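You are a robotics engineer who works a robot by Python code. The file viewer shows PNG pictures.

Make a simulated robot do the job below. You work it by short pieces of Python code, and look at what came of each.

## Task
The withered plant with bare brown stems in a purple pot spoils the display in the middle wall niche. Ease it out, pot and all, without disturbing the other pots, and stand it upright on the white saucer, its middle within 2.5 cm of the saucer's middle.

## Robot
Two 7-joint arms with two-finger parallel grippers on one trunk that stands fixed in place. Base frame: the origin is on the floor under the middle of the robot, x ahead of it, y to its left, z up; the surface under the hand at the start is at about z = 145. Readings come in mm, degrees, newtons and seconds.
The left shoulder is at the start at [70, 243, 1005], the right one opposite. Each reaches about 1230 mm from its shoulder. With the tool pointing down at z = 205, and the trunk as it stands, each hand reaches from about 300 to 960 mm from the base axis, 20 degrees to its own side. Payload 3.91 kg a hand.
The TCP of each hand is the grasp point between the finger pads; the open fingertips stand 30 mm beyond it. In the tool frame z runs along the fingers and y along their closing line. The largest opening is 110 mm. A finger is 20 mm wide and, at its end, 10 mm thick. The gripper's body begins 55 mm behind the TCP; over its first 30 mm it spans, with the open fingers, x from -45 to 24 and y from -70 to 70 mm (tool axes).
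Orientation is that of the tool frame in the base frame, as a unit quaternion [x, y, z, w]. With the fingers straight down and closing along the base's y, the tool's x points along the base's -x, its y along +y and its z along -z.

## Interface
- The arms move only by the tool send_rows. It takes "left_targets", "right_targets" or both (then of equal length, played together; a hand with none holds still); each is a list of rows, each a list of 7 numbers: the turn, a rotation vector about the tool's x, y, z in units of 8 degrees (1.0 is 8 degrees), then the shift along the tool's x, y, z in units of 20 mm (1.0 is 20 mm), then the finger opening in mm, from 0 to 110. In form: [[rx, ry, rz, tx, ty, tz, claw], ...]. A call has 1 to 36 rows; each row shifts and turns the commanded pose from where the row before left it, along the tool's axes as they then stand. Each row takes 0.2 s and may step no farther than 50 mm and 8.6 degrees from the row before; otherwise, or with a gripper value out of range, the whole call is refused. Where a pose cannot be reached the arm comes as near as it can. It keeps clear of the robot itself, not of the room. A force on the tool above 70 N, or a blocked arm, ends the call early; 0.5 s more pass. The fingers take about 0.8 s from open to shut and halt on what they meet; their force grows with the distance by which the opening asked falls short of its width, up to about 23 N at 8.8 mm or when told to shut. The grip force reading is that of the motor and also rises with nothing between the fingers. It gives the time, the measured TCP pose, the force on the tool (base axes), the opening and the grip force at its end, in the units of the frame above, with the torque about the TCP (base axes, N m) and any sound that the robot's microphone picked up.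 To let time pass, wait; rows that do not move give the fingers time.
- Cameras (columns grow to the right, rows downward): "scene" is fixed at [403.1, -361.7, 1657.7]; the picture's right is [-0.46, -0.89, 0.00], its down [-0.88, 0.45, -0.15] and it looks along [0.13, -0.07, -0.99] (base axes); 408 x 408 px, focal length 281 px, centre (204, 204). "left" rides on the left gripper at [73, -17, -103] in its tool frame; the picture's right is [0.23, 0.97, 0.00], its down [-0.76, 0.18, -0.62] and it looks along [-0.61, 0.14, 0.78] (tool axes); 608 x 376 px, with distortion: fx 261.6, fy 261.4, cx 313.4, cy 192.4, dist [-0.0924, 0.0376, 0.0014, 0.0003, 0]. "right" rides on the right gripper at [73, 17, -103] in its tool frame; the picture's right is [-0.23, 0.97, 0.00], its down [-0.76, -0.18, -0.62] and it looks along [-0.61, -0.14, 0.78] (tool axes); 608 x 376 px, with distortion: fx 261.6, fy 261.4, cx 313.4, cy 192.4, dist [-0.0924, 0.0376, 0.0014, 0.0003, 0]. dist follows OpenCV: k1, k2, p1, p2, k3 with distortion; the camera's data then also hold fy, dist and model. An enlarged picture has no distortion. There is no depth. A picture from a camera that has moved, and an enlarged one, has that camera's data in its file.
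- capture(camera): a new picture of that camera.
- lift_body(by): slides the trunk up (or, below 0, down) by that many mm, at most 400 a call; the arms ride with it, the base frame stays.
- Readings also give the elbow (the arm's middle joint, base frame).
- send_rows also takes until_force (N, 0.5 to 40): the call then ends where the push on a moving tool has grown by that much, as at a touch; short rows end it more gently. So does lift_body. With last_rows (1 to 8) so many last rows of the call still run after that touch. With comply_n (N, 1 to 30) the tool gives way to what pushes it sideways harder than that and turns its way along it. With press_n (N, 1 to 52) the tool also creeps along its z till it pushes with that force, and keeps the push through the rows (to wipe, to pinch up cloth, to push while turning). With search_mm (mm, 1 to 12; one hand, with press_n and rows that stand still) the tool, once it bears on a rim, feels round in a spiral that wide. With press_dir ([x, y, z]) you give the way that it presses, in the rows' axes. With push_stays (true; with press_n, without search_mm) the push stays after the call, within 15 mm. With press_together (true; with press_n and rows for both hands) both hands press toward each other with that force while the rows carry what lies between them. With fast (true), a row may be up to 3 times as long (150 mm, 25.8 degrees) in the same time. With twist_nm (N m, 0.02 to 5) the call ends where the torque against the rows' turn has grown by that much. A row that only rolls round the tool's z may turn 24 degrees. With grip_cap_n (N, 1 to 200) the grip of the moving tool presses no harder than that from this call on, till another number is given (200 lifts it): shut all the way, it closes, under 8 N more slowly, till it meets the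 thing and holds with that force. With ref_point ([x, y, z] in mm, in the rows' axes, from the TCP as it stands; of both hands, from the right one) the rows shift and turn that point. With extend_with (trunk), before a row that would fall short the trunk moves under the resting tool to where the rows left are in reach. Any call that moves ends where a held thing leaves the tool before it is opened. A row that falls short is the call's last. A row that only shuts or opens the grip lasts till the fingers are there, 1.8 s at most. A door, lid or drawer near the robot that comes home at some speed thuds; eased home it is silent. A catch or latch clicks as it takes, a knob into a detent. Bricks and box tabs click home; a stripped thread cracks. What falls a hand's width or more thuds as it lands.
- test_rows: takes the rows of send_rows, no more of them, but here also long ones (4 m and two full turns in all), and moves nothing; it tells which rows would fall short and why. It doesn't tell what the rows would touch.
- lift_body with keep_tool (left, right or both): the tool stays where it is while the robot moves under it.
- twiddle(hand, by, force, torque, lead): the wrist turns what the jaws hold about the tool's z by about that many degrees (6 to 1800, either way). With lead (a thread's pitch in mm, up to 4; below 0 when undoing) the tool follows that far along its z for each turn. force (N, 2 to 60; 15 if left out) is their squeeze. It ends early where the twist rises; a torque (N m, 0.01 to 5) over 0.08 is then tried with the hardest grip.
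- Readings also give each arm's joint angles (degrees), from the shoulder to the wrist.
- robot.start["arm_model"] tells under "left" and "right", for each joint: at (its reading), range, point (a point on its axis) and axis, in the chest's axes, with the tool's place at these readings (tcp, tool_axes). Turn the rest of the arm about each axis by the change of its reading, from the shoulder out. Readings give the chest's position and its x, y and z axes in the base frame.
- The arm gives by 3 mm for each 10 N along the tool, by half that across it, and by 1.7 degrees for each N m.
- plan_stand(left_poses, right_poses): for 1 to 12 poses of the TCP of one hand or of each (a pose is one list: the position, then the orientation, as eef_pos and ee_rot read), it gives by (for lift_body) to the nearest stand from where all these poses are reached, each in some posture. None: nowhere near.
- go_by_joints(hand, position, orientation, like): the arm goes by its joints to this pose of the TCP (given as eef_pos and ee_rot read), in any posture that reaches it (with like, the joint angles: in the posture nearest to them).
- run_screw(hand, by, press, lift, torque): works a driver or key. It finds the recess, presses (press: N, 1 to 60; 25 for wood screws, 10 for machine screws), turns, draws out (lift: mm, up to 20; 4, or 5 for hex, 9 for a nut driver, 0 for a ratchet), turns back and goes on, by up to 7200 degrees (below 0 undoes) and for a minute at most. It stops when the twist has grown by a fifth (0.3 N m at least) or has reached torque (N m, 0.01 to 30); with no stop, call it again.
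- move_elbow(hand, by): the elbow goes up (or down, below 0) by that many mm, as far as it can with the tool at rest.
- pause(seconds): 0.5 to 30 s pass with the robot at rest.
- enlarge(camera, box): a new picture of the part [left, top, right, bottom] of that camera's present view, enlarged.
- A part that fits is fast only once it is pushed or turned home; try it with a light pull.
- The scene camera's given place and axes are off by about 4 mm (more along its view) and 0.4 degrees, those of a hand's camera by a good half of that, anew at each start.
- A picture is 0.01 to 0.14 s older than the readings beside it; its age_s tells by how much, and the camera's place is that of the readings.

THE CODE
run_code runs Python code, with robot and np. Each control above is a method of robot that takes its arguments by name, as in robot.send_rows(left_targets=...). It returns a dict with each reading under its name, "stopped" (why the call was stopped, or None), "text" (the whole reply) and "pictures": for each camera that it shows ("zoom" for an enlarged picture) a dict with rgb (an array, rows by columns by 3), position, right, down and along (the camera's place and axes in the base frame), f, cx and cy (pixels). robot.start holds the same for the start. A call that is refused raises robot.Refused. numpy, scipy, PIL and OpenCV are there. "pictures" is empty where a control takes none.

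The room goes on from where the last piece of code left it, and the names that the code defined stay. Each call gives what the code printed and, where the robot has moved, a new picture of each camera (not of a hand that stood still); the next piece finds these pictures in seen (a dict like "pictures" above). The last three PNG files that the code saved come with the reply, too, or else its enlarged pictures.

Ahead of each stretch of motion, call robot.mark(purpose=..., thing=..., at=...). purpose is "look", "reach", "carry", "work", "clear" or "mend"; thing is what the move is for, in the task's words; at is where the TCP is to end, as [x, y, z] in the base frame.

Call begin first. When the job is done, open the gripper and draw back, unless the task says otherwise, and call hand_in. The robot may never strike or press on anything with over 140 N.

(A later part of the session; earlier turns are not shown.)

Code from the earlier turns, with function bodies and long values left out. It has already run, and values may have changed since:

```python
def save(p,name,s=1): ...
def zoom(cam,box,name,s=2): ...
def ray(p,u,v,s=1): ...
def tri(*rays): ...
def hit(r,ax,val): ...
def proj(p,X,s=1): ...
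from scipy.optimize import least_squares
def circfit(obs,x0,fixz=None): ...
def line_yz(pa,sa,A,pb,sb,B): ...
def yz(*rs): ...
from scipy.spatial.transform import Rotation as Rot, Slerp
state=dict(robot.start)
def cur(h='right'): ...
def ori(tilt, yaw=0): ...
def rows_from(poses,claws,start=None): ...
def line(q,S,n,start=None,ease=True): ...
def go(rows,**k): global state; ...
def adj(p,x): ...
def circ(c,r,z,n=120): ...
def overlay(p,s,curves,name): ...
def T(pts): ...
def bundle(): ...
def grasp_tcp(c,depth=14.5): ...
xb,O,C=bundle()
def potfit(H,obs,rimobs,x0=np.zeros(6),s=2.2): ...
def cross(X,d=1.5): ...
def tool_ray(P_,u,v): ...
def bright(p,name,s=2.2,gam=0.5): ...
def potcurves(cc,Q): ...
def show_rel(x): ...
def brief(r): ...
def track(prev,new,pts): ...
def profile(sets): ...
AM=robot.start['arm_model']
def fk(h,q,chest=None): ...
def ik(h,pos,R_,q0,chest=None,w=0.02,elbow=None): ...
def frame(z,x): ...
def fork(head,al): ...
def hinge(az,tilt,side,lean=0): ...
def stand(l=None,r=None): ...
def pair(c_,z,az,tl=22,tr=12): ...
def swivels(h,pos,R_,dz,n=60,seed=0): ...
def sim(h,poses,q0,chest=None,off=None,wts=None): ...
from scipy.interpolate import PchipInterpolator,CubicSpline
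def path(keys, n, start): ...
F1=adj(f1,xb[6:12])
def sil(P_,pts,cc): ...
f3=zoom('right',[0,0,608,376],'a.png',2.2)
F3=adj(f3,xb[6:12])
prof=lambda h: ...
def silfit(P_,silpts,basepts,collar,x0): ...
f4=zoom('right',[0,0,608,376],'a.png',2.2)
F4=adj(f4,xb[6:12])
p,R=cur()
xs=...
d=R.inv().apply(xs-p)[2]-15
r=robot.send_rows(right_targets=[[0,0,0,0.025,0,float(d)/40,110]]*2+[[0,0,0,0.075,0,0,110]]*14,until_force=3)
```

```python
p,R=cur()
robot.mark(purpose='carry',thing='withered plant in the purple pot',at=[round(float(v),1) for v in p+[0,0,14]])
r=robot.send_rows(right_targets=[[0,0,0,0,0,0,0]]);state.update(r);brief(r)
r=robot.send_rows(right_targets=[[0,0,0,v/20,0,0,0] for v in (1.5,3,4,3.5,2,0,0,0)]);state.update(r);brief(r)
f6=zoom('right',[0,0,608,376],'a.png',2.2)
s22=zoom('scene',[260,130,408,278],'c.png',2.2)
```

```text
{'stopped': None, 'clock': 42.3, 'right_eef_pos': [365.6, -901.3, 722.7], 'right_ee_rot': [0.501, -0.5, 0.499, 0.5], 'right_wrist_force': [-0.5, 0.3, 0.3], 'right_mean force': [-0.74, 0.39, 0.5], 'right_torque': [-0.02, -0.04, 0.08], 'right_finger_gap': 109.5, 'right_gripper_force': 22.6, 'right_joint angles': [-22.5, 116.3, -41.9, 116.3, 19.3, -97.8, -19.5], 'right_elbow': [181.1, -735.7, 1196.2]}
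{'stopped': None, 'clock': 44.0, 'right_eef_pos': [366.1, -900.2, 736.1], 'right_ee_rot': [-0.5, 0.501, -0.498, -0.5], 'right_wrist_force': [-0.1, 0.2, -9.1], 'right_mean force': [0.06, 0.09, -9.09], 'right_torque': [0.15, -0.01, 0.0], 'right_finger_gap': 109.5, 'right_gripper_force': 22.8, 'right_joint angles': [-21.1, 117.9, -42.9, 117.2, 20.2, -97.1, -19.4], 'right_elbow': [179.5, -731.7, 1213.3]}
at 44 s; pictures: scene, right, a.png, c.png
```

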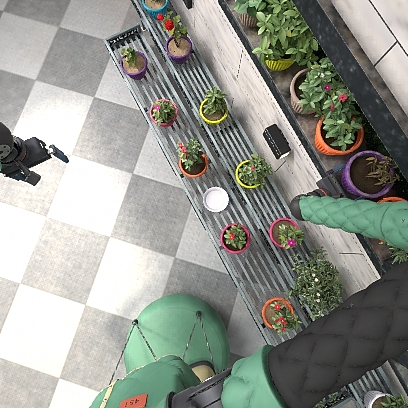

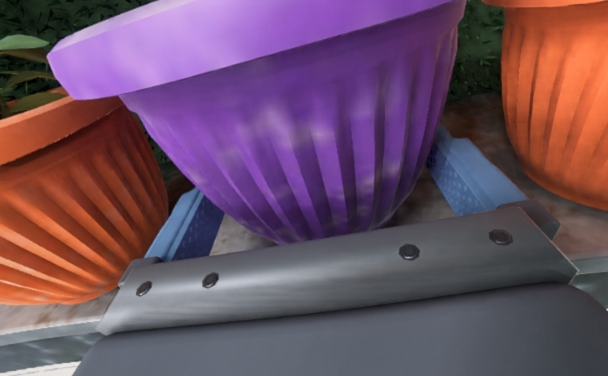

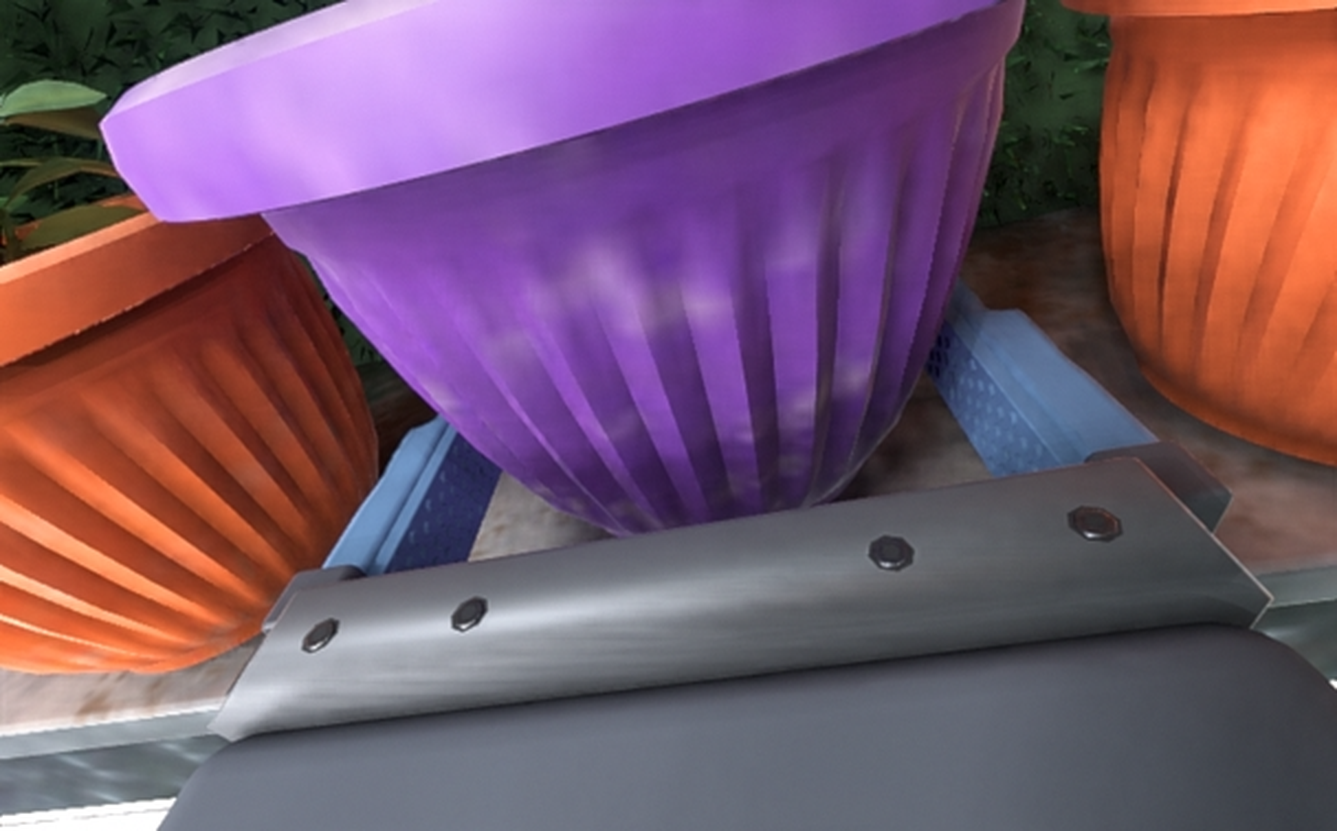

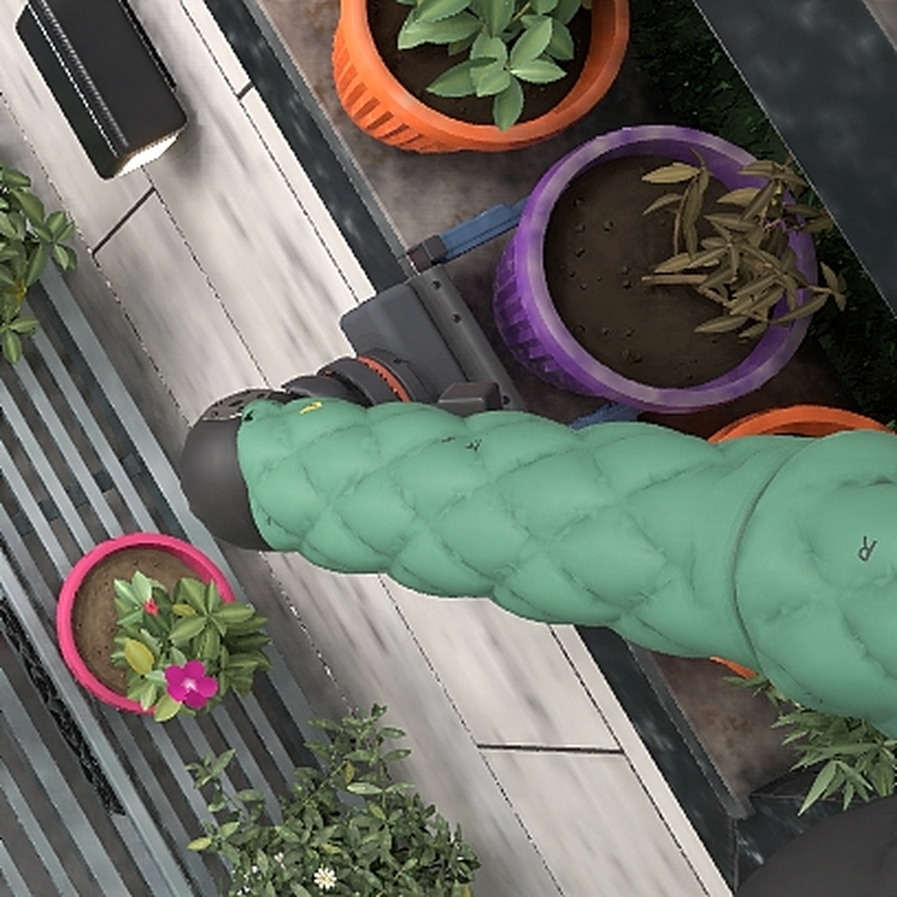

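```python
SC=adj(robot.start['pictures']['scene'],xb[:6])
for n,uv in (('pink1',(235,237)),('orange3',(278,313)),('pink2',(286,234)),('bush',(318,285))): print(n,hit(ray(SC,*uv),2,245),hit(ray(SC,*uv),2,400))
OBS=[(372,-517,80,430),(815,-505,90,490),(60,-505,85,430),(622,-741,85,470),(330,-748,85,450),(80,-760,140,560),(1080,-485,80,440)]
def clear_pt(X,rad):
    d=[]
    for x,y,r_,zt_ in OBS:
        a=np.hypot(X[0]-x,X[1]-y)-r_;b=X[2]-zt_;d.append(np.hypot(max(a,0),max(b,0)) if max(a,b)>0 else max(a,b))
    a=X[1]+405;b=X[2]-210;d.append(np.hypot(max(a,0),max(b,0)) if max(a,b)>0 else max(a,b))
    d.append(X[1]+(857 if 440<X[2]<1100 else 897));d.append(X[2])
    i=int(np.argmin(d));return round(d[i]-rad),i
def clear_arm(pts):
    return min([clear_pt(pts[1]+(pts[3]-pts[1])*t,70) for t in np.linspace(0.3,1,8)]+[clear_pt(pts[3]+(pts[5]-pts[3])*t,62-15*t) for t in np.linspace(0,1,12)])
def chest(dz): return np.array([6.1,-4.3,1005+dz])
def report(h,P_,q0,dz,every=3,name=''):
    o=sim(h,P_,q0,chest(dz));print(name,h,'dz',dz,'worst',min(clear_arm(t[1]) for t in o),'err',round(max(t[2] for t in o),1))
    if every:
        for i in list(range(every-1,len(o)-1,every))+[len(o)-1]: print('   ',P_[i][0].round(),o[i][0].round(),o[i][1][3].round(),clear_arm(o[i][1]))
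    return o[-1][0]
p,R=cur()
def carry1(spot,head):
    return path([(0.18,[366,-835,742],fork(-90,0)),(0.33,[385,-760,745],fork(-80,0)),(0.66,[520,-470,720],fork(-35,0)),(0.9,[spot[0]-20,spot[1]-50,640],fork(head-5,0)),(1,[spot[0]-16,spot[1],600],fork(head,0))],30,(p,R))
spot=(650,-150);dz=-300
P1=carry1(spot,0);q=report('right',P1,state['right_joint angles'],0,name='carry')
a=(P1[-1][0]+[0,0,dz],P1[-1][1])
P2=line([spot[0]-16,spot[1],24],fork(0,20),10,start=a);q=report('right',P2,q,dz,name='down')
```

```text
pink1 [ 376.7 -517.7  245. ] [ 379.5 -500.3  400. ]
orange3 [ -36.5 -528.   245. ] [  11.8 -509.6  400. ]
pink2 [ 272.3 -750.6  245. ] [ 286.6 -707.6  400. ]
bush [ -13.2 -764.9  245. ] [  32.5 -720.4  400. ]
carry right dz 0 worst (71, 8) err 237.9
    [ 366. -867.  740.] [ -22.  117.  -40.  119.   21. -101.  -21.] [ 178. -736. 1200.] (79, 8)
    [ 367. -826.  743.] [ -23.  117.  -38.  124.   20. -105.  -21.] [ 180. -737. 1198.] (90, 8)
    [ 380. -778.  745.] [ -25.  117.  -35.  129.   15. -108.  -21.] [ 190. -735. 1195.] (92, 8)
    [ 403. -711.  744.] [ -31.  117.  -29.  134.    6. -111.  -23.] [ 212. -733. 1184.] (94, 8)
    [ 444. -626.  737.] [ -42.  117.  -17.  138.   -4. -114.  -28.] [ 252. -730. 1154.] (97, 8)
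    [ 492. -530.  727.] [ -58.  116.    2.  140.  -15. -115.  -38.] [ 290. -727. 1100.] (99, 8)
    [ 540. -426.  713.] [ -65.  133.    8.  139.  -11. -115.  -31.] [ 421. -634. 1131.] (189, 8)
    [ 597. -300.  680.] [ -65.  145.   12.  142.  -10. -115.  -30.] [ 489. -545. 1163.] (282, 8)
    [ 630. -200.  640.] [ -65.  145.   13.  144.  -21. -115.  -37.] [ 489. -545. 1163.] (282, 8)
    [ 634. -150.  600.] [ -65.  145.   12.  144.  -27. -115.  -39.] [ 489. -545. 1163.] (282, 8)
down right dz -300 worst (49, 0) err 466.9
    [ 634. -150.  230.] [ -65.  145.    8.  144.  -27. -115.  -37.] [ 488. -547.  862.] (86, 0)
    [ 634. -150.  127.] [ -65.  145.    3.  144.  -26. -115.  -36.] [ 486. -550.  861.] (63, 0)
    [ 634. -150.   41.] [ -65.  145.    0.  144.  -26. -115.  -35.] [ 485. -551.  860.] (49, 0)
    [ 634. -150.   24.] [ -65.  145.    1.  144.  -24. -113.  -34.] [ 485. -551.  860.] (51, 0)
at 44 s; pictures: none, as the robot has not moved
```

```python
def null_walk(h,q,ch,sign,steps=60,step=4):
    # self-motion, sign: wanted first direction of elbow z
    rg=np.array(AM[h]['range']);pos,R_,pts,axs=fk(h,q,ch);out=[];prev=None;q=np.array(q,float)
    for i in range(steps):
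        a,b,pts,axs=fk(h,q,ch);J=np.vstack([np.cross(axs,(a-pts)/1000).T,axs.T]);n=np.linalg.svd(J)[2][-1]
        if prev is None:
            if (fk(h,q+n,ch)[2][3][2]-pts[3][2])*sign<0:n=-n
        elif n@prev<0:n=-n
        prev=n;q2=q+n*step
        if (q2<rg[:,0]).any() or (q2>rg[:,1]).any(): break
        q=sim(h,[(pos,R_)],q2,ch)[0][0];out.append((q.copy(),fk(h,q,ch)[2]))
    return out
for pos,hd in (([420,-700,750],-65),([520,-560,760],-35)):
    P1=path([(0.3,[366,-835,742],fork(-90,0)),(0.55,[380,-770,746],fork(-82,0)),(1,pos,fork(hd,0))],16,(p,R))
    q=report('right',P1,state['right_joint angles'],0,every=0)
    for qq,pts in null_walk('right',q,chest(0),-1,steps=110)[::5]: print('   ',qq.round(),pts[3].round(),clear_arm(pts))
```

```text
right dz 0 worst (73, 8) err 0.0
    [ -30.  117.  -30.  135.    1. -109.  -25.] [ 209. -733. 1187.] (94, 8)
    [ -17.  109.  -36.  135.   -6. -109.  -35.] [ 144. -760. 1148.] (67, 8)
    [  -3.  105.  -47.  135.  -10. -108.  -42.] [ 100. -772. 1115.] (46, 8)
    [  11.  102.  -59.  135.  -13. -107.  -47.] [  70. -778. 1090.] (9, 8)
    [  26.  101.  -72.  135.  -15. -106.  -50.] [  49. -780. 1070.] (7, 8)
    [  41.  100.  -85.  135.  -17. -106.  -53.] [  31. -781. 1052.] (6, 8)
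    [  56.  100.  -98.  135.  -18. -105.  -56.] [  15. -781. 1035.] (6, 8)
    [  70.  101. -111.  135.  -20. -104.  -59.] [-1.000e+00 -7.800e+02  1.016e+03] (7, 8)
    [  85.  103. -124.  135.  -22. -102.  -62.] [ -21. -777.  992.] (10, 8)
    [ 100.  105. -135.  135.  -25. -100.  -67.] [ -45. -771.  959.] (16, 8)
    [ 114.  111. -145.  135.  -28.  -97.  -74.] [ -78. -755.  907.] (32, 8)
 right dz 0 worst (73, 8) err 0.0
    [ -44.  124.  -13.  139.  -17. -104.  -30.] [ 297. -697. 1191.] (130, 8)
    [-38. 112. -13. 139. -23. -99. -43.] [ 215. -748. 1134.] (79, 8)
    [-28. 101. -17. 139. -28. -94. -54.] [ 143. -775. 1071.] (12, 8)
    [-14.  96. -28. 139. -30. -91. -59.] [ 109. -782. 1035.] (5, 8)
    [  0.  94. -42. 139. -31. -90. -61.] [  95. -784. 1020.] (3, 8)
    [ 15.  93. -55. 139. -31. -90. -62.] [  88. -784. 1011.] (3, 8)
    [ 29.  93. -69. 139. -31. -89. -63.] [  83. -784. 1005.] (3, 8)
    [ 43.  93. -83. 139. -31. -89. -63.] [  78. -784. 1000.] (3, 8)
    [ 58.  93. -97. 139. -32. -88. -64.] [  74. -784.  995.] (3, 8)
    [  72.   93. -111.  139.  -32.  -88.  -65.] [  70. -784.  990.] (3, 8)
    [  86.   93. -125.  139.  -32.  -87.  -66.] [  65. -784.  984.] (3, 8)
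    [ 101.   94. -139.  139.  -32.  -87.  -67.] [  58. -783.  975.] (4, 8)
at 44 s; pictures: none, as the robot has not moved
```

```python
def trunk_keep(h,q,dz0,dz1,n=15):
    pos,R_,_,_=fk(h,q,chest(dz0));chs=np.array([chest(z) for z in np.linspace(dz0,dz1,n+1)[1:]])
    return sim(h,[(pos,R_)]*n,q,chs),chs
for pos,hd in (([390,-730,745],-75),([450,-660,745],-55),([500,-600,700],-40)):
    P1=path([(0.3,[366,-835,742],fork(-90,0)),(0.55,[372,-785,745],fork(-86,0)),(1,pos,fork(hd,0))],16,(p,R))
    q=report('right',P1,state['right_joint angles'],0,every=0)
    o,chs=trunk_keep('right',q,0,400,20)
    for t,ch in list(zip(o,chs))[1::2]: print('   ',ch[2],t[0].round(),t[1][3].round(),clear_arm(t[1]))
```

```text
right dz 0 worst (74, 8) err 0.0
    1045.0 [ -34.  112.  -27.  130.    6. -113.  -23.] [ 199. -751. 1179.] (76, 8)
    1085.0 [ -41.  106.  -20.  127.    2. -114.  -26.] [ 185. -765. 1168.] (62, 8)
    1125.0 [ -51.   99.   -9.  124.   -4. -115.  -31.] [ 155. -777. 1149.] (50, 8)
    1165.0 [ -44.   73.   -2.  120.  -29. -107.  -57.] [ -15. -759. 1025.] (28, 8)
    1205.0 [ -37.   69.   -9.  116.  -32. -105.  -57.] [ -21. -746. 1027.] (41, 8)
    1245.0 [ -33.   66.  -14.  112.  -35. -103.  -57.] [ -27. -731. 1030.] (56, 8)
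    1285.0 [ -29.   62.  -17.  107.  -38. -101.  -57.] [ -29. -714. 1037.] (73, 8)
    1325.0 [-26.  59. -20. 102. -41. -99. -56.] [ -29. -697. 1047.] (90, 8)
    1365.0 [-23.  55. -23.  97. -43. -97. -54.] [ -27. -679. 1058.] (108, 8)
    1405.0 [-21.  52. -25.  92. -45. -95. -52.] [ -22. -660. 1071.] (127, 8)
 right dz 0 worst (74, 8) err 0.1
    1045.0 [ -45.  116.  -18.  133.   -8. -110.  -26.] [ 250. -735. 1180.] (92, 8)
    1085.0 [ -54.  112.  -11.  130.  -11. -111.  -27.] [ 250. -745. 1174.] (82, 8)
    1125.0 [ -65.  111.   -2.  126.  -13. -112.  -27.] [ 256. -748. 1174.] (79, 8)
    1165.0 [-39.  60.  -0. 123. -47. -85. -71.] [ -74. -711.  933.] (76, 8)
    1205.0 [-36.  58.  -5. 119. -50. -84. -69.] [ -73. -699.  949.] (88, 8)
    1245.0 [-33.  55.  -8. 114. -52. -82. -67.] [ -71. -684.  964.] (103, 8)
    1285.0 [-30.  53. -11. 110. -55. -81. -65.] [ -69. -669.  980.] (118, 8)
    1325.0 [-28.  50. -14. 105. -58. -79. -63.] [ -65. -653.  998.] (134, 8)
    1365.0 [-25.  48. -17. 100. -60. -78. -60.] [ -59. -637. 1016.] (150, 8)
    1405.0 [-23.  46. -19.  94. -63. -77. -57.] [ -51. -619. 1034.] (168, 8)
 right dz 0 worst (74, 8) err 0.0
    1045.0 [ -61.  118.   -5.  130.  -19. -108.  -28.] [ 308. -720. 1136.] (98, 8)
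    1085.0 [-36.  65.  -4. 127. -48. -77. -71.] [ -37. -733.  879.] (54, 8)
    1125.0 [-33.  62.  -8. 123. -51. -75. -70.] [ -41. -719.  891.] (68, 8)
    1165.0 [-30.  59. -12. 119. -54. -74. -68.] [ -43. -704.  904.] (83, 8)
    1205.0 [-28.  57. -15. 114. -58. -72. -66.] [ -44. -688.  918.] (99, 8)
    1245.0 [-26.  54. -17. 110. -61. -71. -64.] [ -43. -672.  934.] (115, 8)
    1285.0 [-24.  51. -20. 105. -64. -70. -61.] [ -41. -655.  951.] (132, 8)
    1325.0 [-22.  49. -22. 100. -67. -69. -58.] [ -36. -638.  970.] (149, 8)
    1365.0 [-19.  46. -24.  94. -70. -68. -55.] [ -29. -620.  989.] (167, 8)
    1405.0 [-17.  43. -26.  89. -73. -67. -52.] [ -19. -602. 1009.] (185, 8)
at 44 s; pictures: none, as the robot has not moved
```

```python
res_=[]
for pos,hd,z in [([366,-740],-75,745),([350,-740],-65,745),([366,-730],-55,745),([366,-730],-55,820),([330,-730],-70,800),([366,-720],-45,800),([400,-720],-45,850),([366,-740],-70,850)]:
    P1=path([(0.35,[366,-835,742],fork(-90,0)),(0.6,[366,-785,748],fork(-86,0)),(1,[*pos,z],fork(hd,0))],16,(p,R))
    q=sim('right',P1,state['right_joint angles'],chest(0))[-1][0]
    o,chs=trunk_keep('right',q,0,400,40)
    Qs=np.array([q]+[t[0] for t in o]);i=np.argmax(Qs[1:,1]<90)
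    print(pos,hd,z,q.round(),'cross at',chs[i][2],'max step',np.abs(np.diff(Qs,axis=0)).max().round(1),'j6 min',Qs[:,5].min().round(),'clear',min(clear_arm(t[1]) for t in o),'end',Qs[-1].round(),o[-1][1][3].round())
```

```text
[366, -740] -75 745 [ -27.  118.  -36.  134.    9. -110.  -18.] cross at 1165.0 max step 4.8 j6 min -114.0 clear (12, 8) end [-21.  56. -29.  93. -42. -97. -48.] [ -18. -679. 1096.]
[350, -740] -65 745 [ -29.  121.  -43.  136.   -2. -107.  -13.] cross at 1195.0 max step 2.8 j6 min -111.0 clear (40, 8) end [-25.  59. -30.  94. -47. -92. -44.] [ -30. -696. 1125.]
[366, -730] -55 745 [ -32.  123.  -44.  136.  -12. -105.  -12.] cross at 1205.0 max step 3.4 j6 min -108.0 clear (44, 8) end [-28.  59. -28.  94. -55. -84. -43.] [ -42. -695. 1128.]
[366, -730] -55 820 [ -23.  133.  -50.  140.   -9. -100.   -9.] cross at 1275.0 max step 2.8 j6 min -107.0 clear (44, 8) end [-33.  67. -25. 104. -49. -89. -44.] [ -27. -735. 1200.]
[330, -730] -70 800 [ -22.  127.  -47.  141.    5. -107.  -12.] cross at 1245.0 max step 2.4 j6 min -114.0 clear (44, 8) end [ -28.   65.  -30.  103.  -39. -101.  -44.] [ -21. -724. 1173.]
[366, -720] -45 800 [ -28.  132.  -52.  139.  -21. -102.   -7.] cross at 1275.0 max step 2.7 j6 min -106.0 clear (44, 8) end [-35.  66. -26. 102. -58. -82. -40.] [ -37. -731. 1196.]
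[400, -720] -45 850 [-22. 137. -51. 140. -17. -95.  -8.] cross at 1315.0 max step 3.9 j6 min -103.0 clear (44, 8) end [-38.  69. -20. 107. -54. -81. -44.] [ -28. -744. 1223.]
[366, -740] -70 850 [ -16.  132.  -46.  140.    9. -101.  -15.] cross at 1285.0 max step 3.5 j6 min -112.0 clear (44, 8) end [ -31.   67.  -23.  107.  -37. -100.  -49.] [ -16. -735. 1196.]
at 44 s; pictures: none, as the robot has not moved
```

```python
A=([360,-735,745],fork(-62,0))
P1=path([(0.4,[366,-835,742],fork(-90,0)),(0.65,[366,-785,745],fork(-85,0)),(1,*A)],16,(p,R))
q=report('right',P1,state['right_joint angles'],0,every=0,name='out')
o,chs=trunk_keep('right',q,0,250,25);qA=o[-1][0];print(qA.round(),o[-1][1][3].round(),min(clear_arm(t[1]) for t in o))
spot=np.array([650,-150.])
def fork_at(spot,hd,z,al=0): return (np.array([spot[0]-16*np.cos(np.radians(hd)),spot[1]-16*np.sin(np.radians(hd)),z]),fork(hd,al))
B=fork_at(spot,0,430)
P2=path([(0.45,[500,-470,690],fork(-32,0)),(0.8,[610,-220,530],fork(-6,0)),(1,*B)],30,(np.array(A[0],float),A[1]))
qB=report('right',P2,qA,250,every=4,name='over')
for qq,pts in null_walk('right',qB,chest(250),1,steps=110)[::5]: print('   ',qq.round(),pts[3].round(),clear_arm(pts-[0,0,380]))
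```

```text
out right dz 0 worst (72, 8) err 0.0
[-40.  75. -19. 113. -38. -98. -44.] [  -2. -762. 1117.] (38, 8)
over right dz 250 worst (32, 8) err 0.0
    [ 401. -663.  739.] [-32.  70. -25. 115. -47. -94. -52.] [  -9. -745. 1067.] (42, 8)
    [ 443. -585.  723.] [-24.  64. -31. 115. -55. -88. -59.] [  -7. -719. 1008.] (68, 8)
    [ 484. -502.  700.] [-17.  57. -36. 114. -62. -81. -64.] [   7. -684.  947.] (103, 8)
    [ 528. -410.  665.] [ -9.  50. -43. 109. -69. -73. -66.] [  34. -638.  887.] (149, 8)
    [ 576. -304.  600.] [ -2.  40. -50.  99. -76. -65. -65.] [  78. -570.  824.] (191, 5)
    [ 610. -220.  530.] [  4.  33. -56.  87. -84. -59. -58.] [ 125. -510.  788.] (179, 0)
    [ 629. -168.  464.] [  9.  26. -61.  74. -90. -58. -50.] [ 161. -450.  763.] (172, 0)
    [ 634. -150.  430.] [ 11.  23. -63.  66. -93. -58. -45.] [ 178. -421.  756.] (170, 0)
    [ 12.  23. -66.  66. -91. -59. -45.] [ 188. -426.  760.] (-5, 2)
    [ 19.  25. -79.  66. -81. -66. -44.] [ 237. -441.  781.] (3, 9)
    [ 26.  26. -93.  66. -71. -73. -43.] [ 288. -445.  803.] (-39, 0)
    [  34.   25. -107.   66.  -61.  -80.  -40.] [ 338. -436.  827.] (-51, 0)
    [  40.   22. -121.   66.  -51.  -86.  -35.] [ 385. -414.  851.] (-22, 0)
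    [  46.   18. -134.   66.  -40.  -91.  -30.] [ 427. -381.  874.] (3, 9)
    [  51.   12. -147.   66.  -29.  -96.  -24.] [ 461. -337.  894.] (3, 9)
at 44 s; pictures: none, as the robot has not moved
```

```python
OBS=[(377,-518,80,430),(815,-505,90,490),(-30,-528,90,430),(622,-741,85,470),(270,-745,85,450),(0,-760,150,560),(1080,-485,80,440)]
def blend(a,b,t): return Slerp([0,1],Rot.concatenate([a,b]))(t)
spot=np.array([650,-130.]);dzF=-120
B=fork_at(spot,0,420)
P2=path([(0.45,[500,-470,690],fork(-32,0)),(0.8,[610,-210,530],fork(-6,0)),(1,*B)],30,(np.array(A[0],float),A[1]))
qB=report('right',P2,qA,250,every=0,name='over')
Bf=(B[0]+[0,0,dzF-250],B[1])
Cf=fork_at(spot,0,22,22)
qC=report('right',line(*Cf,5,start=Bf),qB,dzF,every=5,name='set down')
az=60
for side in (1,-1):
    a_=np.radians(az);rad=np.array([np.cos(a_),np.sin(a_),0])
    RH=hinge(az+180,12,side);print('side',side,'turn',np.degrees((Cf[1].inv()*RH).magnitude()).round(),'camera dir',RH.apply([1,0,0]).round(2))
    Rg=np.array([*spot,112])-70*rad
    P3=path([(0.2,Cf[0]+[-70,0,25],Cf[1]),(0.7,Rg+[-50,-20,60],blend(Cf[1],RH,0.8)),(0.85,Rg+[0,0,45],RH),(1,Rg,RH)],24,Cf)
    qD=report('right',P3,qC,dzF,every=8,name='to hinge')
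    for dzS in (-120,-250):
        Rs=np.array([599,-530,262])-70*rad
        P4=path([(0.35,Rg+[0,-30,230],RH),(0.8,Rs+[0,0,110],RH),(1,Rs,RH)],24,(Rg,RH))
        qD2=trunk_keep('right',qD,dzF,dzS,10)[0][-1][0]
        report('right',P4,qD2,dzS,every=6,name='to saucer')
```

```text
over right dz 250 worst (32, 8) err 0.0
set down right dz -120 worst (10, 9) err 0.0
    [ 634. -130.   22.] [  9.  22. -58.  71. -69. -42. -67.] [ 165. -416.  381.] (46, 9)
side 1 turn 72.0 camera dir [ 0.87 -0.5   0.  ]
to hinge right dz -120 worst (-57, 0) err 0.0
    [ 564. -144.   80.] [  3.  30. -55.  91. -40. -47. -87.] [ 114. -485.  403.] (-10, 2)
    [ 565. -210.  171.] [  11.   42.  -53.  106.   19.  -62. -102.] [ 169. -581.  475.] (-25, 0)
    [ 615. -191.  112.] [  17.   35.  -52.   90.   40.  -64. -110.] [ 226. -526.  451.] (-48, 0)
to saucer right dz -120 worst (-57, 0) err 0.1
    [ 615. -207.  309.] [  21.   43.  -47.  110.   47.  -80. -103.] [ 239. -592.  508.] (16, 0)
    [ 602. -327.  358.] [  18.   56.  -41.  114.   56.  -77. -108.] [ 194. -674.  583.] (-4, 5)
    [ 566. -579.  372.] [   6.   78.  -33.  106.   78.  -59. -130.] [ 112. -766.  754.] (21, 8)
    [ 564. -591.  262.] [   5.   70.  -36.   96.   73.  -55. -135.] [ 116. -741.  679.] (8, 3)
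to saucer right dz -250 worst (-97, 0) err 0.1
    [ 615. -207.  309.] [ 26.  46. -43. 120.  54. -90. -98.] [ 267. -610.  411.] (-63, 0)
    [ 602. -327.  358.] [  23.   58.  -35.  122.   64.  -87. -104.] [ 211. -692.  489.] (-31, 4)
    [ 566. -579.  372.] [   4.   88.  -25.  113.   87.  -62. -128.] [ 104. -782.  720.] (5, 8)
    [ 564. -591.  262.] [   2.   79.  -28.  106.   80.  -60. -131.] [ 105. -770.  638.] (-3, 5)
side -1 turn 149.0 camera dir [-0.87  0.5  -0.  ]
to hinge right dz -120 worst (-61, 0) err 145.2
    [ 564. -144.   80.] [  9.  36. -66.  89. -58. -34. -96.] [ 156. -536.  439.] (27, 2)
    [ 565. -210.  171.] [  71.   43. -135.  103.   -1.  -20. -167.] [ 446. -595.  725.] (38, 0)
    [ 615. -191.  112.] [  72.   31. -138.   90. -126.   25.  -61.] [ 514. -495.  711.] (119, 0)
to saucer right dz -120 worst (8, 3) err 0.1
    [ 615. -207.  309.] [  91.   39. -140.  110. -119.   33.  -64.] [ 501. -567.  863.] (184, 1)
    [ 602. -327.  358.] [ 100.   52. -146.  114. -111.   32.  -81.] [ 417. -656.  914.] (131, 8)
    [ 566. -579.  372.] [ 105.   78. -147.  106.  -90.   39. -127.] [ 205. -767.  890.] (20, 8)
    [ 564. -591.  262.] [  91.   69. -146.   96.  -84.   25. -131.] [ 282. -739.  859.] (8, 3)
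to saucer right dz -250 worst (4, 8) err 0.1
    [ 615. -207.  309.] [ 104.   43. -141.  120. -108.   38.  -70.] [ 472. -597.  824.] (182, 1)
    [ 602. -327.  358.] [ 114.   58. -147.  122. -100.   41.  -88.] [ 360. -689.  850.] (98, 8)
    [ 566. -579.  372.] [ 123.   88. -146.  113.  -91.   58. -127.] [ 116. -782.  749.] (5, 8)
    [ 564. -591.  262.] [ 108.   81. -146.  106.  -90.   42. -129.] [ 181. -773.  759.] (8, 3)
at 44 s; pictures: none, as the robot has not moved
```

```python
def clear_hand(pos,R_):
    pts=[pos+R_.apply(v) for v in ([24,55,-60],[24,-55,-60],[-45,55,-60],[-45,-55,-60],[-45,50,-125],[-45,-50,-125],[94,38,-103],[94,-38,-103])]
    return min([clear_pt(X,0) for X in pts]+[clear_pt(pos+R_.apply([0,0,-190]),47)])
spot=np.array([650,-130.]);dzF=-120
B=fork_at(spot,0,420)
nw=null_walk('right',qB,chest(250),1,steps=110);qB2=[t[0] for t in nw if t[0][2]>-136][-1];print(qB2.round(),fk('right',qB2,chest(250))[2][3].round())
qC=report('right',line(*Cf,5,start=Bf),qB2,dzF,every=5,name='set down')
def marg(h,o): rg=np.array(AM[h]['range']);Qs=np.array([t[0] for t in o]);return np.minimum(Qs-rg[:,0],rg[:,1]-Qs).min(0).round()
for az,tr,ln in ((45,15,0),(30,15,0),(30,15,-15),(45,15,-15),(45,15,15),(15,12,-20),(60,15,0)):
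  for side in (1,-1):
    a_=np.radians(az);rad=np.array([np.cos(a_),np.sin(a_),0])
    RH=hinge(az+180,tr,side,ln);Rg=np.array([*spot,112])-70*rad;Rs=np.array([599,-530,262])-70*rad
    P3=path([(0.2,Cf[0]+[-70,0,25],Cf[1]),(0.7,Rg+[-50,-20,60],blend(Cf[1],RH,0.8)),(0.85,Rg+[0,0,45],RH),(1,Rg,RH)],30,Cf)
    o3=sim('right',P3,qC,chest(dzF))
    if max(t[2] for t in o3)>3: print(az,tr,ln,side,'fails');continue
    dzS=-280
    o4=trunk_keep('right',o3[-1][0],dzF,dzS,10)[0]
    P4=path([(0.35,Rg+[0,-30,230],RH),(0.8,Rs+[0,0,110],RH),(1,Rs,RH)],24,(Rg,RH))
    o5=sim('right',P4,o4[-1][0],chest(dzS))
    print(az,tr,ln,side,'clear',[min(clear_arm(t[1]) for t in o) for o in (o3[8:],o4,o5)],'hand',clear_hand(Rs,RH),'err',round(max(t[2] for t in o5),1),'margin',marg('right',o3+o4+o5),'elbow',o3[-1][1][3].round(),o5[18][1][3].round(),o5[-1][1][3].round())
```

```text
[  45.   15. -135.   64.  -39.  -91.  -30.] [ 425. -359.  865.]
set down right dz -120 worst (10, 9) err 0.0
    [ 634. -130.   22.] [  49.   18. -133.   71.  -27.  -74.  -35.] [ 445. -385.  523.] (45, 0)
45 15 0 1 clear [(21, 0), (38, 0), (3, 8)] hand (-14, 3) err 0.1 margin [58. 42.  8. 17. 79. 34. 60.] elbow [ 472. -532.  670.] [  66. -784.  698.] [ 125. -781.  712.]
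45 15 0 -1 fails
30 15 0 1 clear [(17, 0), (-5, 0), (3, 8)] hand (4, 0) err 0.1 margin [78. 42. 12. 14. 85. 34. 80.] elbow [ 435. -547.  628.] [  62. -784.  711.] [ 112. -782.  703.]
30 15 0 -1 fails
30 15 -15 1 clear [(15, 0), (-32, 0), (-24, 0)] hand (-24, 0) err 0.1 margin [ 90.  42.  12.  11. 106.  34.  96.] elbow [ 421. -532.  593.] [  66. -784.  717.] [ 115. -782.  698.]
30 15 -15 -1 fails
45 15 -15 1 clear [(19, 0), (2, 0), (-5, 0)] hand (-4, 0) err 0.1 margin [75. 42. 12. 12. 99. 34. 74.] elbow [ 445. -536.  630.] [  53. -784.  707.] [ 108. -782.  703.]
45 15 -15 -1 fails
45 15 15 1 clear [(24, 0), (106, 0), (-13, 3)] hand (-36, 3) err 0.1 margin [44. 42.  0. 22. 56. 34. 43.] elbow [ 538. -466.  735.] [  94. -783.  706.] [ 161. -776.  727.]
45 15 15 -1 fails
15 12 -20 1 clear [(12, 0), (-64, 0), (-49, 0)] hand (-22, 0) err 0.0 margin [105.  42.  12.  11. 113.  14. 118.] elbow [ 399. -504.  545.] [ 103. -783.  710.] [ 141. -777.  677.]
15 12 -20 -1 clear [(52, 0), (174, 1), (-6, 0)] hand (-22, 0) err 278.6 margin [ 57.  38.   0.   1. 103.  34.   0.] elbow [ 568. -358.  712.] [ 438. -635.  777.] [ 426. -646.  678.]
60 15 0 1 clear [(26, 0), (100, 0), (3, 8)] hand (-36, 3) err 0.1 margin [43. 42.  0. 20. 72. 34. 40.] elbow [ 520. -490.  719.] [  84. -784.  699.] [ 150. -778.  724.]
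60 15 0 -1 fails
at 44 s; pictures: none, as the robot has not moved
```

```python
def best_post(h,pos,R_,dz,seeds,j3=None):
    out=[]
    for s_ in seeds:
        q,e=ik(h,pos,R_,np.array(s_,float),chest(dz),w=0.003)
        if e>1.5: continue
        for sg in (1,-1): out+=null_walk(h,q,chest(dz),sg,steps=60,step=5)
    return out
seedsR=[[100,50,-135,110,-100,40,-100],[100,50,-135,110,80,-40,80],[100,50,-135,110,100,-60,-60]]
for az,tr,ln,dzS in ((0,15,-25,-300),(15,15,-20,-280),(30,15,-15,-280),(30,12,0,-280),(45,12,-15,-250)):
  for side in (1,-1):
    a_=np.radians(az);rad=np.array([np.cos(a_),np.sin(a_),0])
    RH=hinge(az+180,tr,side,ln);Rg=np.array([*spot,112])-70*rad;Rs=np.array([599,-530,262])-70*rad
    c_=[t for t in best_post('right',Rs+[0,0,110],RH,dzS,seedsR) if t[0][1]<90 and t[0][2]>-143]
    if not c_: print(az,side,'none');continue
    c_.sort(key=lambda t:-t[1][3][1]-2000*(t[1][3][2]>700))
    q=c_[0][0]
    o1=sim('right',line(Rs,RH,5,start=(Rs+[0,0,110],RH)),q,chest(dzS))
    o2=sim('right',path([(0.6,Rg+[0,-30,230],RH),(1,Rg,RH)],16,(Rs+[0,0,110],RH)),q,chest(dzS))
    print(az,tr,ln,side,'above',q.round(),c_[0][1][3].round(),'down',o1[-1][1][3].round(),min(clear_arm(t[1]) for t in o1),'| floor',o2[-1][0].round(),o2[-1][1][3].round(),min(clear_arm(t[1]) for t in o2),round(max(t[2] for t in o1+o2),1),'hand',clear_hand(Rs,RH))
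```

```text
0 15 -25 1 above [ 118.   84. -142.  132.   48.  -81.  -32.] [ 148. -778.  714.] down [ 220. -762.  720.] (-20, 0) | floor [  81.   24. -132.  110.   52.  -79.   17.] [ 564. -435.  601.] (26, 8) 0.1 hand (-1, 0)
0 15 -25 -1 above [ 117.   85. -141.  132.   48.  -81.  148.] [ 147. -779.  713.] down [ 218. -763.  718.] (-21, 0) | floor [  48.   35.  -91.  110.   30. -101.  172.] [ 413. -523.  396.] (-104, 0) 2.4 hand (-11, 0)
15 1 none
15 -1 none
30 1 none
30 -1 none
30 1 none
30 -1 none
45 1 none
45 -1 none
at 44 s; pictures: none, as the robot has not moved
```

```python
def ikfix(h,pos,R_,q0,dz,j3):
    rg=np.array(AM[h]['range']);idx=[0,1,3,4,5,6];q0=np.clip(q0,rg[:,0]+.01,rg[:,1]-.01)
    def full(x): return np.insert(x,2,j3)
    def res(x):
        a,b,_,_=fk(h,full(x),chest(dz));return [*(a-pos),*(300*(b.inv()*R_).as_rotvec())]
    f=least_squares(res,q0[idx],bounds=(rg[idx,0],rg[idx,1]),max_nfev=50);return full(f.x),np.linalg.norm(f.fun)
for az,tr,ln in ((0,12,-30),(20,10,-25),(20,10,0),(45,10,-10),(45,10,15)):
    a_=np.radians(az);rad=np.array([np.cos(a_),np.sin(a_),0]);RH=hinge(az+180,tr,1,ln);Rs=np.array([599,-530,262])-70*rad
    print(az,tr,ln,'wrist',(Rs+RH.apply([0,0,-190])).round())
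    for dz_ in (-120,-200,-260):
        s_=''
        for j3,sd in ((-145,[100,50,-135,110,60,-50,0]),(140,[100,0,135,110,-80,-60,-80])):
            for up in (85,0):
                q,e=ikfix('right',Rs+[0,0,up],RH,np.array(sd,float),dz_,j3);pts=fk('right',q,chest(dz_))[2]
                s_+=f' {pts[3].round()} e{e:.0f}'
        print('   ',dz_,s_,q.round())
print('left')
for az,tl,ln in ((0,15,35),(20,20,30),(45,25,15),(60,30,0)):
    a_=np.radians(az);rad=np.array([np.cos(a_),np.sin(a_),0]);Ls=np.array([599,-530,262])+70*rad
    for side in (1,-1):
        LH=hinge(az,tl,side,ln);s_=''
        for dz_ in (-120,-160,-200,-260,-320):
            q,e=ik('left',Ls,LH,np.array([65,-15,-80,50,75,-75,45 if side==1 else -130.]),chest(dz_),w=0.003);s_+=f' {dz_}: e{e:.0f} j4={q[3]:.0f}'
        print(az,tl,ln,side,(Ls+LH.apply([0,0,-190])).round(),s_,q.round())
```

```text
0 12 -30 wrist [ 495. -437.  424.]
    -120  [ 310. -727.  872.] e0 [ 360. -696.  831.] e0 [585. -81. 879.] e89 [583. -96. 802.] e88 [  84.  -18.  140.  102.  -73.  -10. -172.]
    -200  [ 257. -750.  818.] e0 [ 313. -726.  790.] e0 [578. -74. 877.] e87 [585. -82. 794.] e89 [  92.  -20.  140.  109.  -77.  -12. -172.]
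    -260  [ 218. -763.  769.] e0 [ 274. -744.  751.] e0 [565. -73. 878.] e82 [581. -75. 792.] e88 [  98.  -21.  140.  114.  -81.  -13. -172.]
20 10 -25 wrist [ 478. -490.  432.]
    -120  [ 245. -755.  872.] e0 [ 307. -726.  839.] e0 [ 597. -124.  889.] e144 [ 593. -135.  805.] e142 [  84.  -14.  140.   97.  -95.  -12. -172.]
    -200  [ 182. -772.  805.] e0 [ 249. -753.  791.] e0 [ 589. -124.  895.] e142 [ 597. -125.  804.] e144 [  93.  -15.  140.  105.  -99.  -14. -172.]
    -260  [ 138. -780.  743.] e0 [ 201. -768.  743.] e0 [ 574. -131.  904.] e136 [ 593. -123.  808.] e143 [ 100.  -15.  140.  109. -103.  -15. -172.]
20 10 0 wrist [ 502. -565.  449.]
    -120  [ 200. -768.  877.] e0 [ 268. -745.  853.] e0 [ 608. -221.  917.] e153 [ 606. -223.  825.] e152 [  87.   -5.  140.   91. -105.  -38. -172.]
    -200  [ 135. -780.  798.] e0 [ 204. -767.  797.] e0 [ 595. -230.  932.] e148 [ 609. -220.  832.] e153 [  96.   -5.  140.   98. -110.  -38. -172.]
    -260  [  94. -783.  725.] e0 [ 155. -777.  740.] e0 [ 571. -245.  947.] e139 [ 601. -226.  842.] e150 [ 103.   -4.  140.  103. -115.  -39. -172.]
45 10 -10 wrist [ 504. -579.  446.]
    -120  [ 195. -769.  876.] e0 [ 264. -747.  853.] e0 [ 607. -193.  898.] e207 [ 602. -198.  807.] e203 [  85.   -7.  140.   87. -123.  -24. -172.]
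    -200  [ 129. -781.  796.] e0 [ 199. -768.  796.] e0 [ 598. -200.  911.] e204 [ 607. -193.  812.] e207 [  94.   -8.  140.   95. -127.  -26. -172.]
    -260  [  88. -784.  721.] e0 [ 149. -778.  738.] e0 [ 577. -215.  928.] e198 [ 602. -196.  821.] e206 [ 101.   -7.  140.  100. -131.  -27. -172.]
45 10 15 wrist [ 561. -636.  443.]
    -120  [ 231. -759.  883.] e0 [ 293. -735.  854.] e0 [ 609. -270.  891.] e205 [ 601. -279.  794.] e200 [  83.    1.  140.   76. -127.  -53. -172.]
    -200  [ 173. -774.  812.] e0 [ 234. -758.  802.] e0 [ 599. -275.  908.] e202 [ 609. -270.  805.] e205 [  93.    0.  140.   85. -132.  -53. -172.]
    -260  [ 135. -780.  747.] e0 [ 190. -770.  751.] e0 [ 577. -289.  925.] e195 [ 604. -272.  817.] e203 [ 101.    1.  140.   91. -136.  -53. -172.]
left
0 15 35 1 [ 710. -424.  414.]  -120: e22 j4=35 -160: e10 j4=37 -200: e0 j4=39 -260: e0 j4=47 -320: e0 j4=53 [ 63. -19. -83.  53.  87. -60. -23.]
0 15 35 -1 [ 710. -424.  414.]  -120: e104 j4=56 -160: e98 j4=59 -200: e92 j4=62 -260: e85 j4=65 -320: e79 j4=68 [  79.  -16. -108.   68.   90.  -37. -172.]
20 20 30 1 [ 687. -401.  419.]  -120: e0 j4=38 -160: e0 j4=45 -200: e0 j4=50 -260: e0 j4=56 -320: e0 j4=61 [ 61. -15. -82.  61.  76. -60.   4.]
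20 20 30 -1 [ 687. -401.  419.]  -120: e45 j4=50 -160: e36 j4=53 -200: e28 j4=56 -260: e16 j4=60 -320: e6 j4=62 [  71.  -14.  -96.   62.   90.  -49. -172.]
45 25 15 1 [ 672. -394.  429.]  -120: e0 j4=45 -160: e0 j4=51 -200: e0 j4=56 -260: e0 j4=61 -320: e0 j4=66 [ 61. -13. -82.  66.  72. -67.  32.]
45 25 15 -1 [ 672. -394.  429.]  -120: e0 j4=45 -160: e0 j4=51 -200: e0 j4=56 -260: e0 j4=61 -320: e0 j4=66 [  62.  -13.  -83.   66.   74.  -65. -148.]
60 30 0 1 [ 682. -387.  427.]  -120: e0 j4=44 -160: e0 j4=50 -200: e0 j4=55 -260: e0 j4=61 -320: e0 j4=65 [ 59. -13. -79.  65.  78. -72.  41.]
60 30 0 -1 [ 682. -387.  427.]  -120: e0 j4=44 -160: e0 j4=50 -200: e0 j4=55 -260: e0 j4=61 -320: e0 j4=65 [  60.  -13.  -79.   65.   78.  -71. -139.]
at 44 s; pictures: none, as the robot has not moved
```

```python
def spath(keys,n,start,ramp=0.25):
    ts=[0]+[k[0] for k in keys];ps=np.array([start[0]]+[np.array(k[1],float) for k in keys])
    rv=np.array([np.zeros(3)]+[(start[1].inv()*k[2]).as_rotvec() for k in keys])
    f=PchipInterpolator(ts,ps);g=PchipInterpolator(ts,rv)
    u=(np.arange(n)+0.5)/n;v=np.minimum(1,np.minimum(u,1-u)/ramp);v=np.sin(v*np.pi/2);t=np.cumsum(v)/v.sum()
    return [(f(min(x,1)),start[1]*Rot.from_rotvec(g(min(x,1)))) for x in t]
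p,R=cur()
P1=spath([(0.38,[365.5,-838,741],fork(-90,0)),(0.66,[365,-788,744],fork(-84,0)),(1,[360,-735,745],fork(-62,0))],15,(p,R))
rows=rows_from(P1,[0]*15)+[[0,0,0,0,0,0,0]]
print(np.round(rows,2));print(robot.test_rows(right_targets=rows)['text'])
robot.mark(purpose='carry',thing='withered plant in the purple pot',at=[360,-735,745])
r=robot.send_rows(right_targets=rows);state.update(r);brief(r)
```

```text
[[ 0.    0.    0.    0.01  0.   -0.13  0.  ]
 [ 0.    0.    0.    0.03  0.   -0.38  0.  ]
 [ 0.    0.01  0.    0.05  0.01 -0.56  0.  ]
 [ 0.    0.01  0.    0.05  0.01 -0.66  0.  ]
 [ 0.01  0.    0.    0.05  0.01 -0.68  0.  ]
 [ 0.01  0.    0.    0.05  0.01 -0.69  0.  ]
 [ 0.09  0.    0.    0.05  0.01 -0.72  0.  ]
 [ 0.22 -0.   -0.    0.05 -0.   -0.74  0.  ]
 [ 0.29 -0.   -0.    0.04 -0.02 -0.73  0.  ]
 [ 0.35 -0.   -0.    0.02 -0.04 -0.68  0.  ]
 [ 0.51 -0.   -0.    0.02 -0.05 -0.66  0.  ]
 [ 0.67 -0.   -0.    0.01 -0.07 -0.63  0.  ]
 [ 0.68  0.   -0.    0.01 -0.09 -0.53  0.  ]
 [ 0.5   0.    0.    0.   -0.09 -0.34  0.  ]
 [ 0.19  0.    0.    0.   -0.04 -0.12  0.  ]
 [ 0.    0.    0.    0.    0.    0.    0.  ]]
every row is in reach
{'stopped': None, 'clock': 47.3, 'right_eef_pos': [358.2, -733.8, 743.6], 'right_ee_rot': [0.606, -0.362, 0.608, 0.362], 'right_wrist_force': [-0.2, 0.0, -8.5], 'right_torque': [0.11, 0.02, 0.0], 'right_finger_gap': 109.5, 'right_gripper_force': 22.5, 'right_joint angles': [-29.2, 122.2, -43.9, 136.7, -5.6, -107.9, -12.5], 'right_elbow': [223.9, -712.8, 1225.7]}
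at 47 s; pictures: scene, right
```

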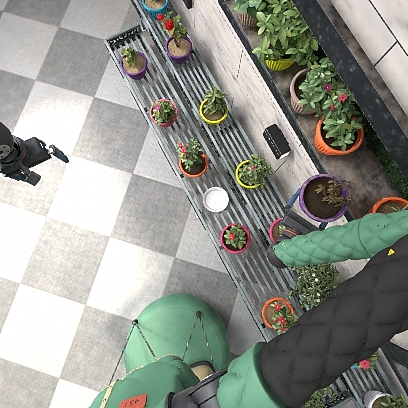

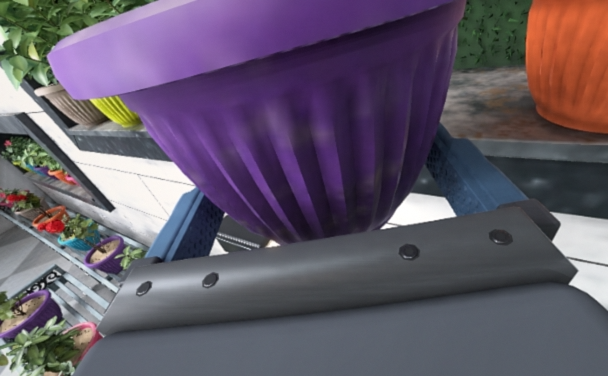

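```python
o,chs=trunk_keep('right',state['right_joint angles'],0,280,28)
for t,ch in list(zip(o,chs))[3::4]: print('   ',ch[2],t[0].round(),t[1][3].round(),clear_arm(t[1]))
robot.mark(purpose='carry',thing='withered plant in the purple pot',at=[360,-735,745])
r=robot.lift_body(by=280,keep_tool='right');state.update(r);brief(r);print(r['chest position'],r['left_eef_pos'])
```

```text
1045.0 [ -33.  117.  -40.  134.   -8. -110.  -15.] [ 214. -735. 1217.] (92, 8)
    1085.0 [ -37.  111.  -36.  131.  -11. -111.  -18.] [ 200. -754. 1208.] (73, 8)
    1125.0 [ -42.  105.  -31.  127.  -15. -111.  -22.] [ 175. -769. 1198.] (58, 8)
    1165.0 [ -46.   98.  -24.  123.  -21. -110.  -27.] [ 134. -780. 1183.] (47, 8)
    1205.0 [ -46.   88.  -19.  119.  -29. -106.  -36.] [  67. -782. 1156.] (45, 8)
    1245.0 [ -42.   79.  -21.  115.  -36. -101.  -41.] [  15. -770. 1134.] (45, 8)
    1285.0 [-37.  73. -23. 111. -41. -98. -43.] [ -10. -754. 1125.] (59, 8)
{'stopped': None, 'clock': 53.1, 'right_eef_pos': [357.5, -735.6, 742.2], 'right_ee_rot': [0.606, -0.364, 0.607, 0.364], 'right_wrist_force': [-0.1, 0.3, -8.3], 'right_torque': [0.14, 0.07, -0.01], 'right_finger_gap': 109.5, 'right_gripper_force': 22.9, 'right_joint angles': [-37.9, 71.7, -21.3, 110.4, -41.4, -97.4, -44.5], 'right_elbow': [-15.0, -752.7, 1118.4]}
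[9.7, -7.5, 1283.8] [797.5, -64.0, 1197.3]
at 53 s; pictures: scene, left
```

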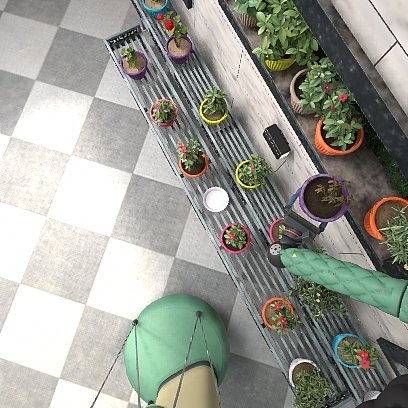

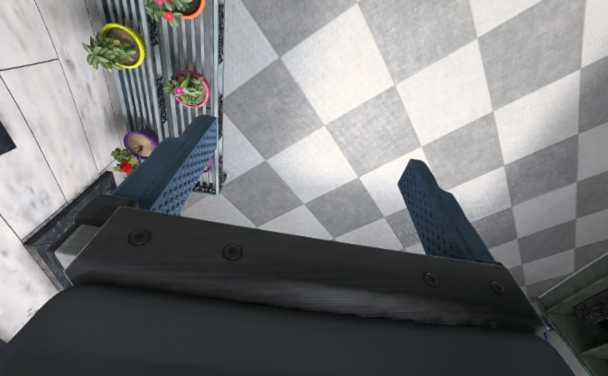

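```python
spot=np.array([640,-120.]);p,R=cur()
B=fork_at(spot,0,490)
P2=spath([(0.42,[490,-480,700],fork(-33,0)),(0.8,[600,-215,570],fork(-8,0)),(1,*B)],26,(p,R))
qB=report('right',P2,state['right_joint angles'],280,every=5,name='over')
nw=null_walk('right',qB,chest(280),1,steps=110)
for qq,pts in nw[::4]: print('   ',qq.round(),pts[3].round(),clear_arm(pts-[0,0,400]))
rows=rows_from(P2,[0]*26)+[[0,0,0,0,0,0,0]]
print(np.abs(np.diff(np.array([p]+[a for a,b in P2]),2,axis=0)).max()/0.04,robot.test_rows(right_targets=rows)['text'])
```

```text
over right dz 280 worst (44, 8) err 0.0
    [ 398. -663.  737.] [-30.  67. -27. 111. -50. -92. -52.] [ -17. -733. 1070.] (54, 8)
    [ 472. -519.  709.] [-17.  57. -37. 111. -63. -82. -61.] [   2. -684.  978.] (103, 8)
    [ 546. -355.  651.] [ -6.  45. -47. 103. -73. -70. -65.] [  54. -602.  880.] (185, 8)
    [ 605. -199.  559.] [  4.  31. -57.  87. -84. -60. -59.] [ 124. -497.  811.] (214, 0)
    [ 624. -122.  492.] [  9.  23. -62.  73. -91. -58. -51.] [ 167. -427.  786.] (216, 0)
    [ 624. -120.  490.] [  9.  23. -62.  72. -91. -58. -51.] [ 168. -425.  785.] (216, 0)
    [ 11.  24. -65.  72. -89. -59. -51.] [ 178. -430.  789.] (43, 9)
    [ 17.  26. -76.  72. -81. -65. -50.] [ 221. -444.  807.] (22, 0)
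    [ 23.  27. -87.  72. -74. -71. -49.] [ 265. -451.  826.] (-20, 0)
    [ 29.  26. -98.  72. -66. -77. -47.] [ 309. -449.  846.] (-46, 0)
    [  36.   25. -109.   72.  -59.  -83.  -44.] [ 352. -438.  867.] (-32, 0)
    [  41.   23. -120.   72.  -51.  -88.  -40.] [ 392. -420.  889.] (-8, 0)
    [  46.   19. -130.   72.  -43.  -92.  -36.] [ 428. -393.  910.] (27, 0)
    [  51.   15. -140.   72.  -34.  -96.  -31.] [ 460. -358.  930.] (43, 9)
155.72439126799793 every row is in reach
at 53 s; pictures: scene
```

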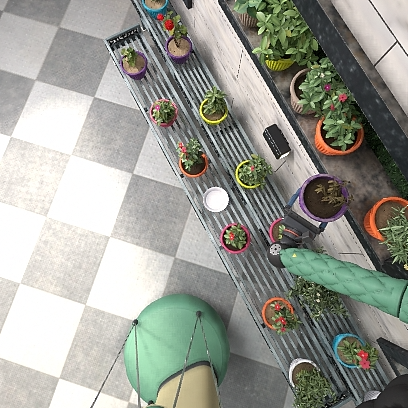

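```python
robot.mark(purpose='carry',thing='withered plant in the purple pot',at=[624,-120,490])
r=robot.send_rows(right_targets=rows);state.update(r);brief(r)
```

```text
{'stopped': None, 'clock': 58.6, 'right_eef_pos': [621.6, -118.1, 488.3], 'right_ee_rot': [0.708, 0.002, 0.706, 0.0], 'right_wrist_force': [0.1, -0.4, -9.1], 'right_torque': [0.0, 0.17, 0.02], 'right_finger_gap': 109.5, 'right_gripper_force': 22.6, 'right_joint angles': [8.3, 23.5, -61.6, 73.8, -91.6, -57.5, -52.1], 'right_elbow': [160.0, -429.2, 784.9]}
at 59 s; pictures: scene, right
```

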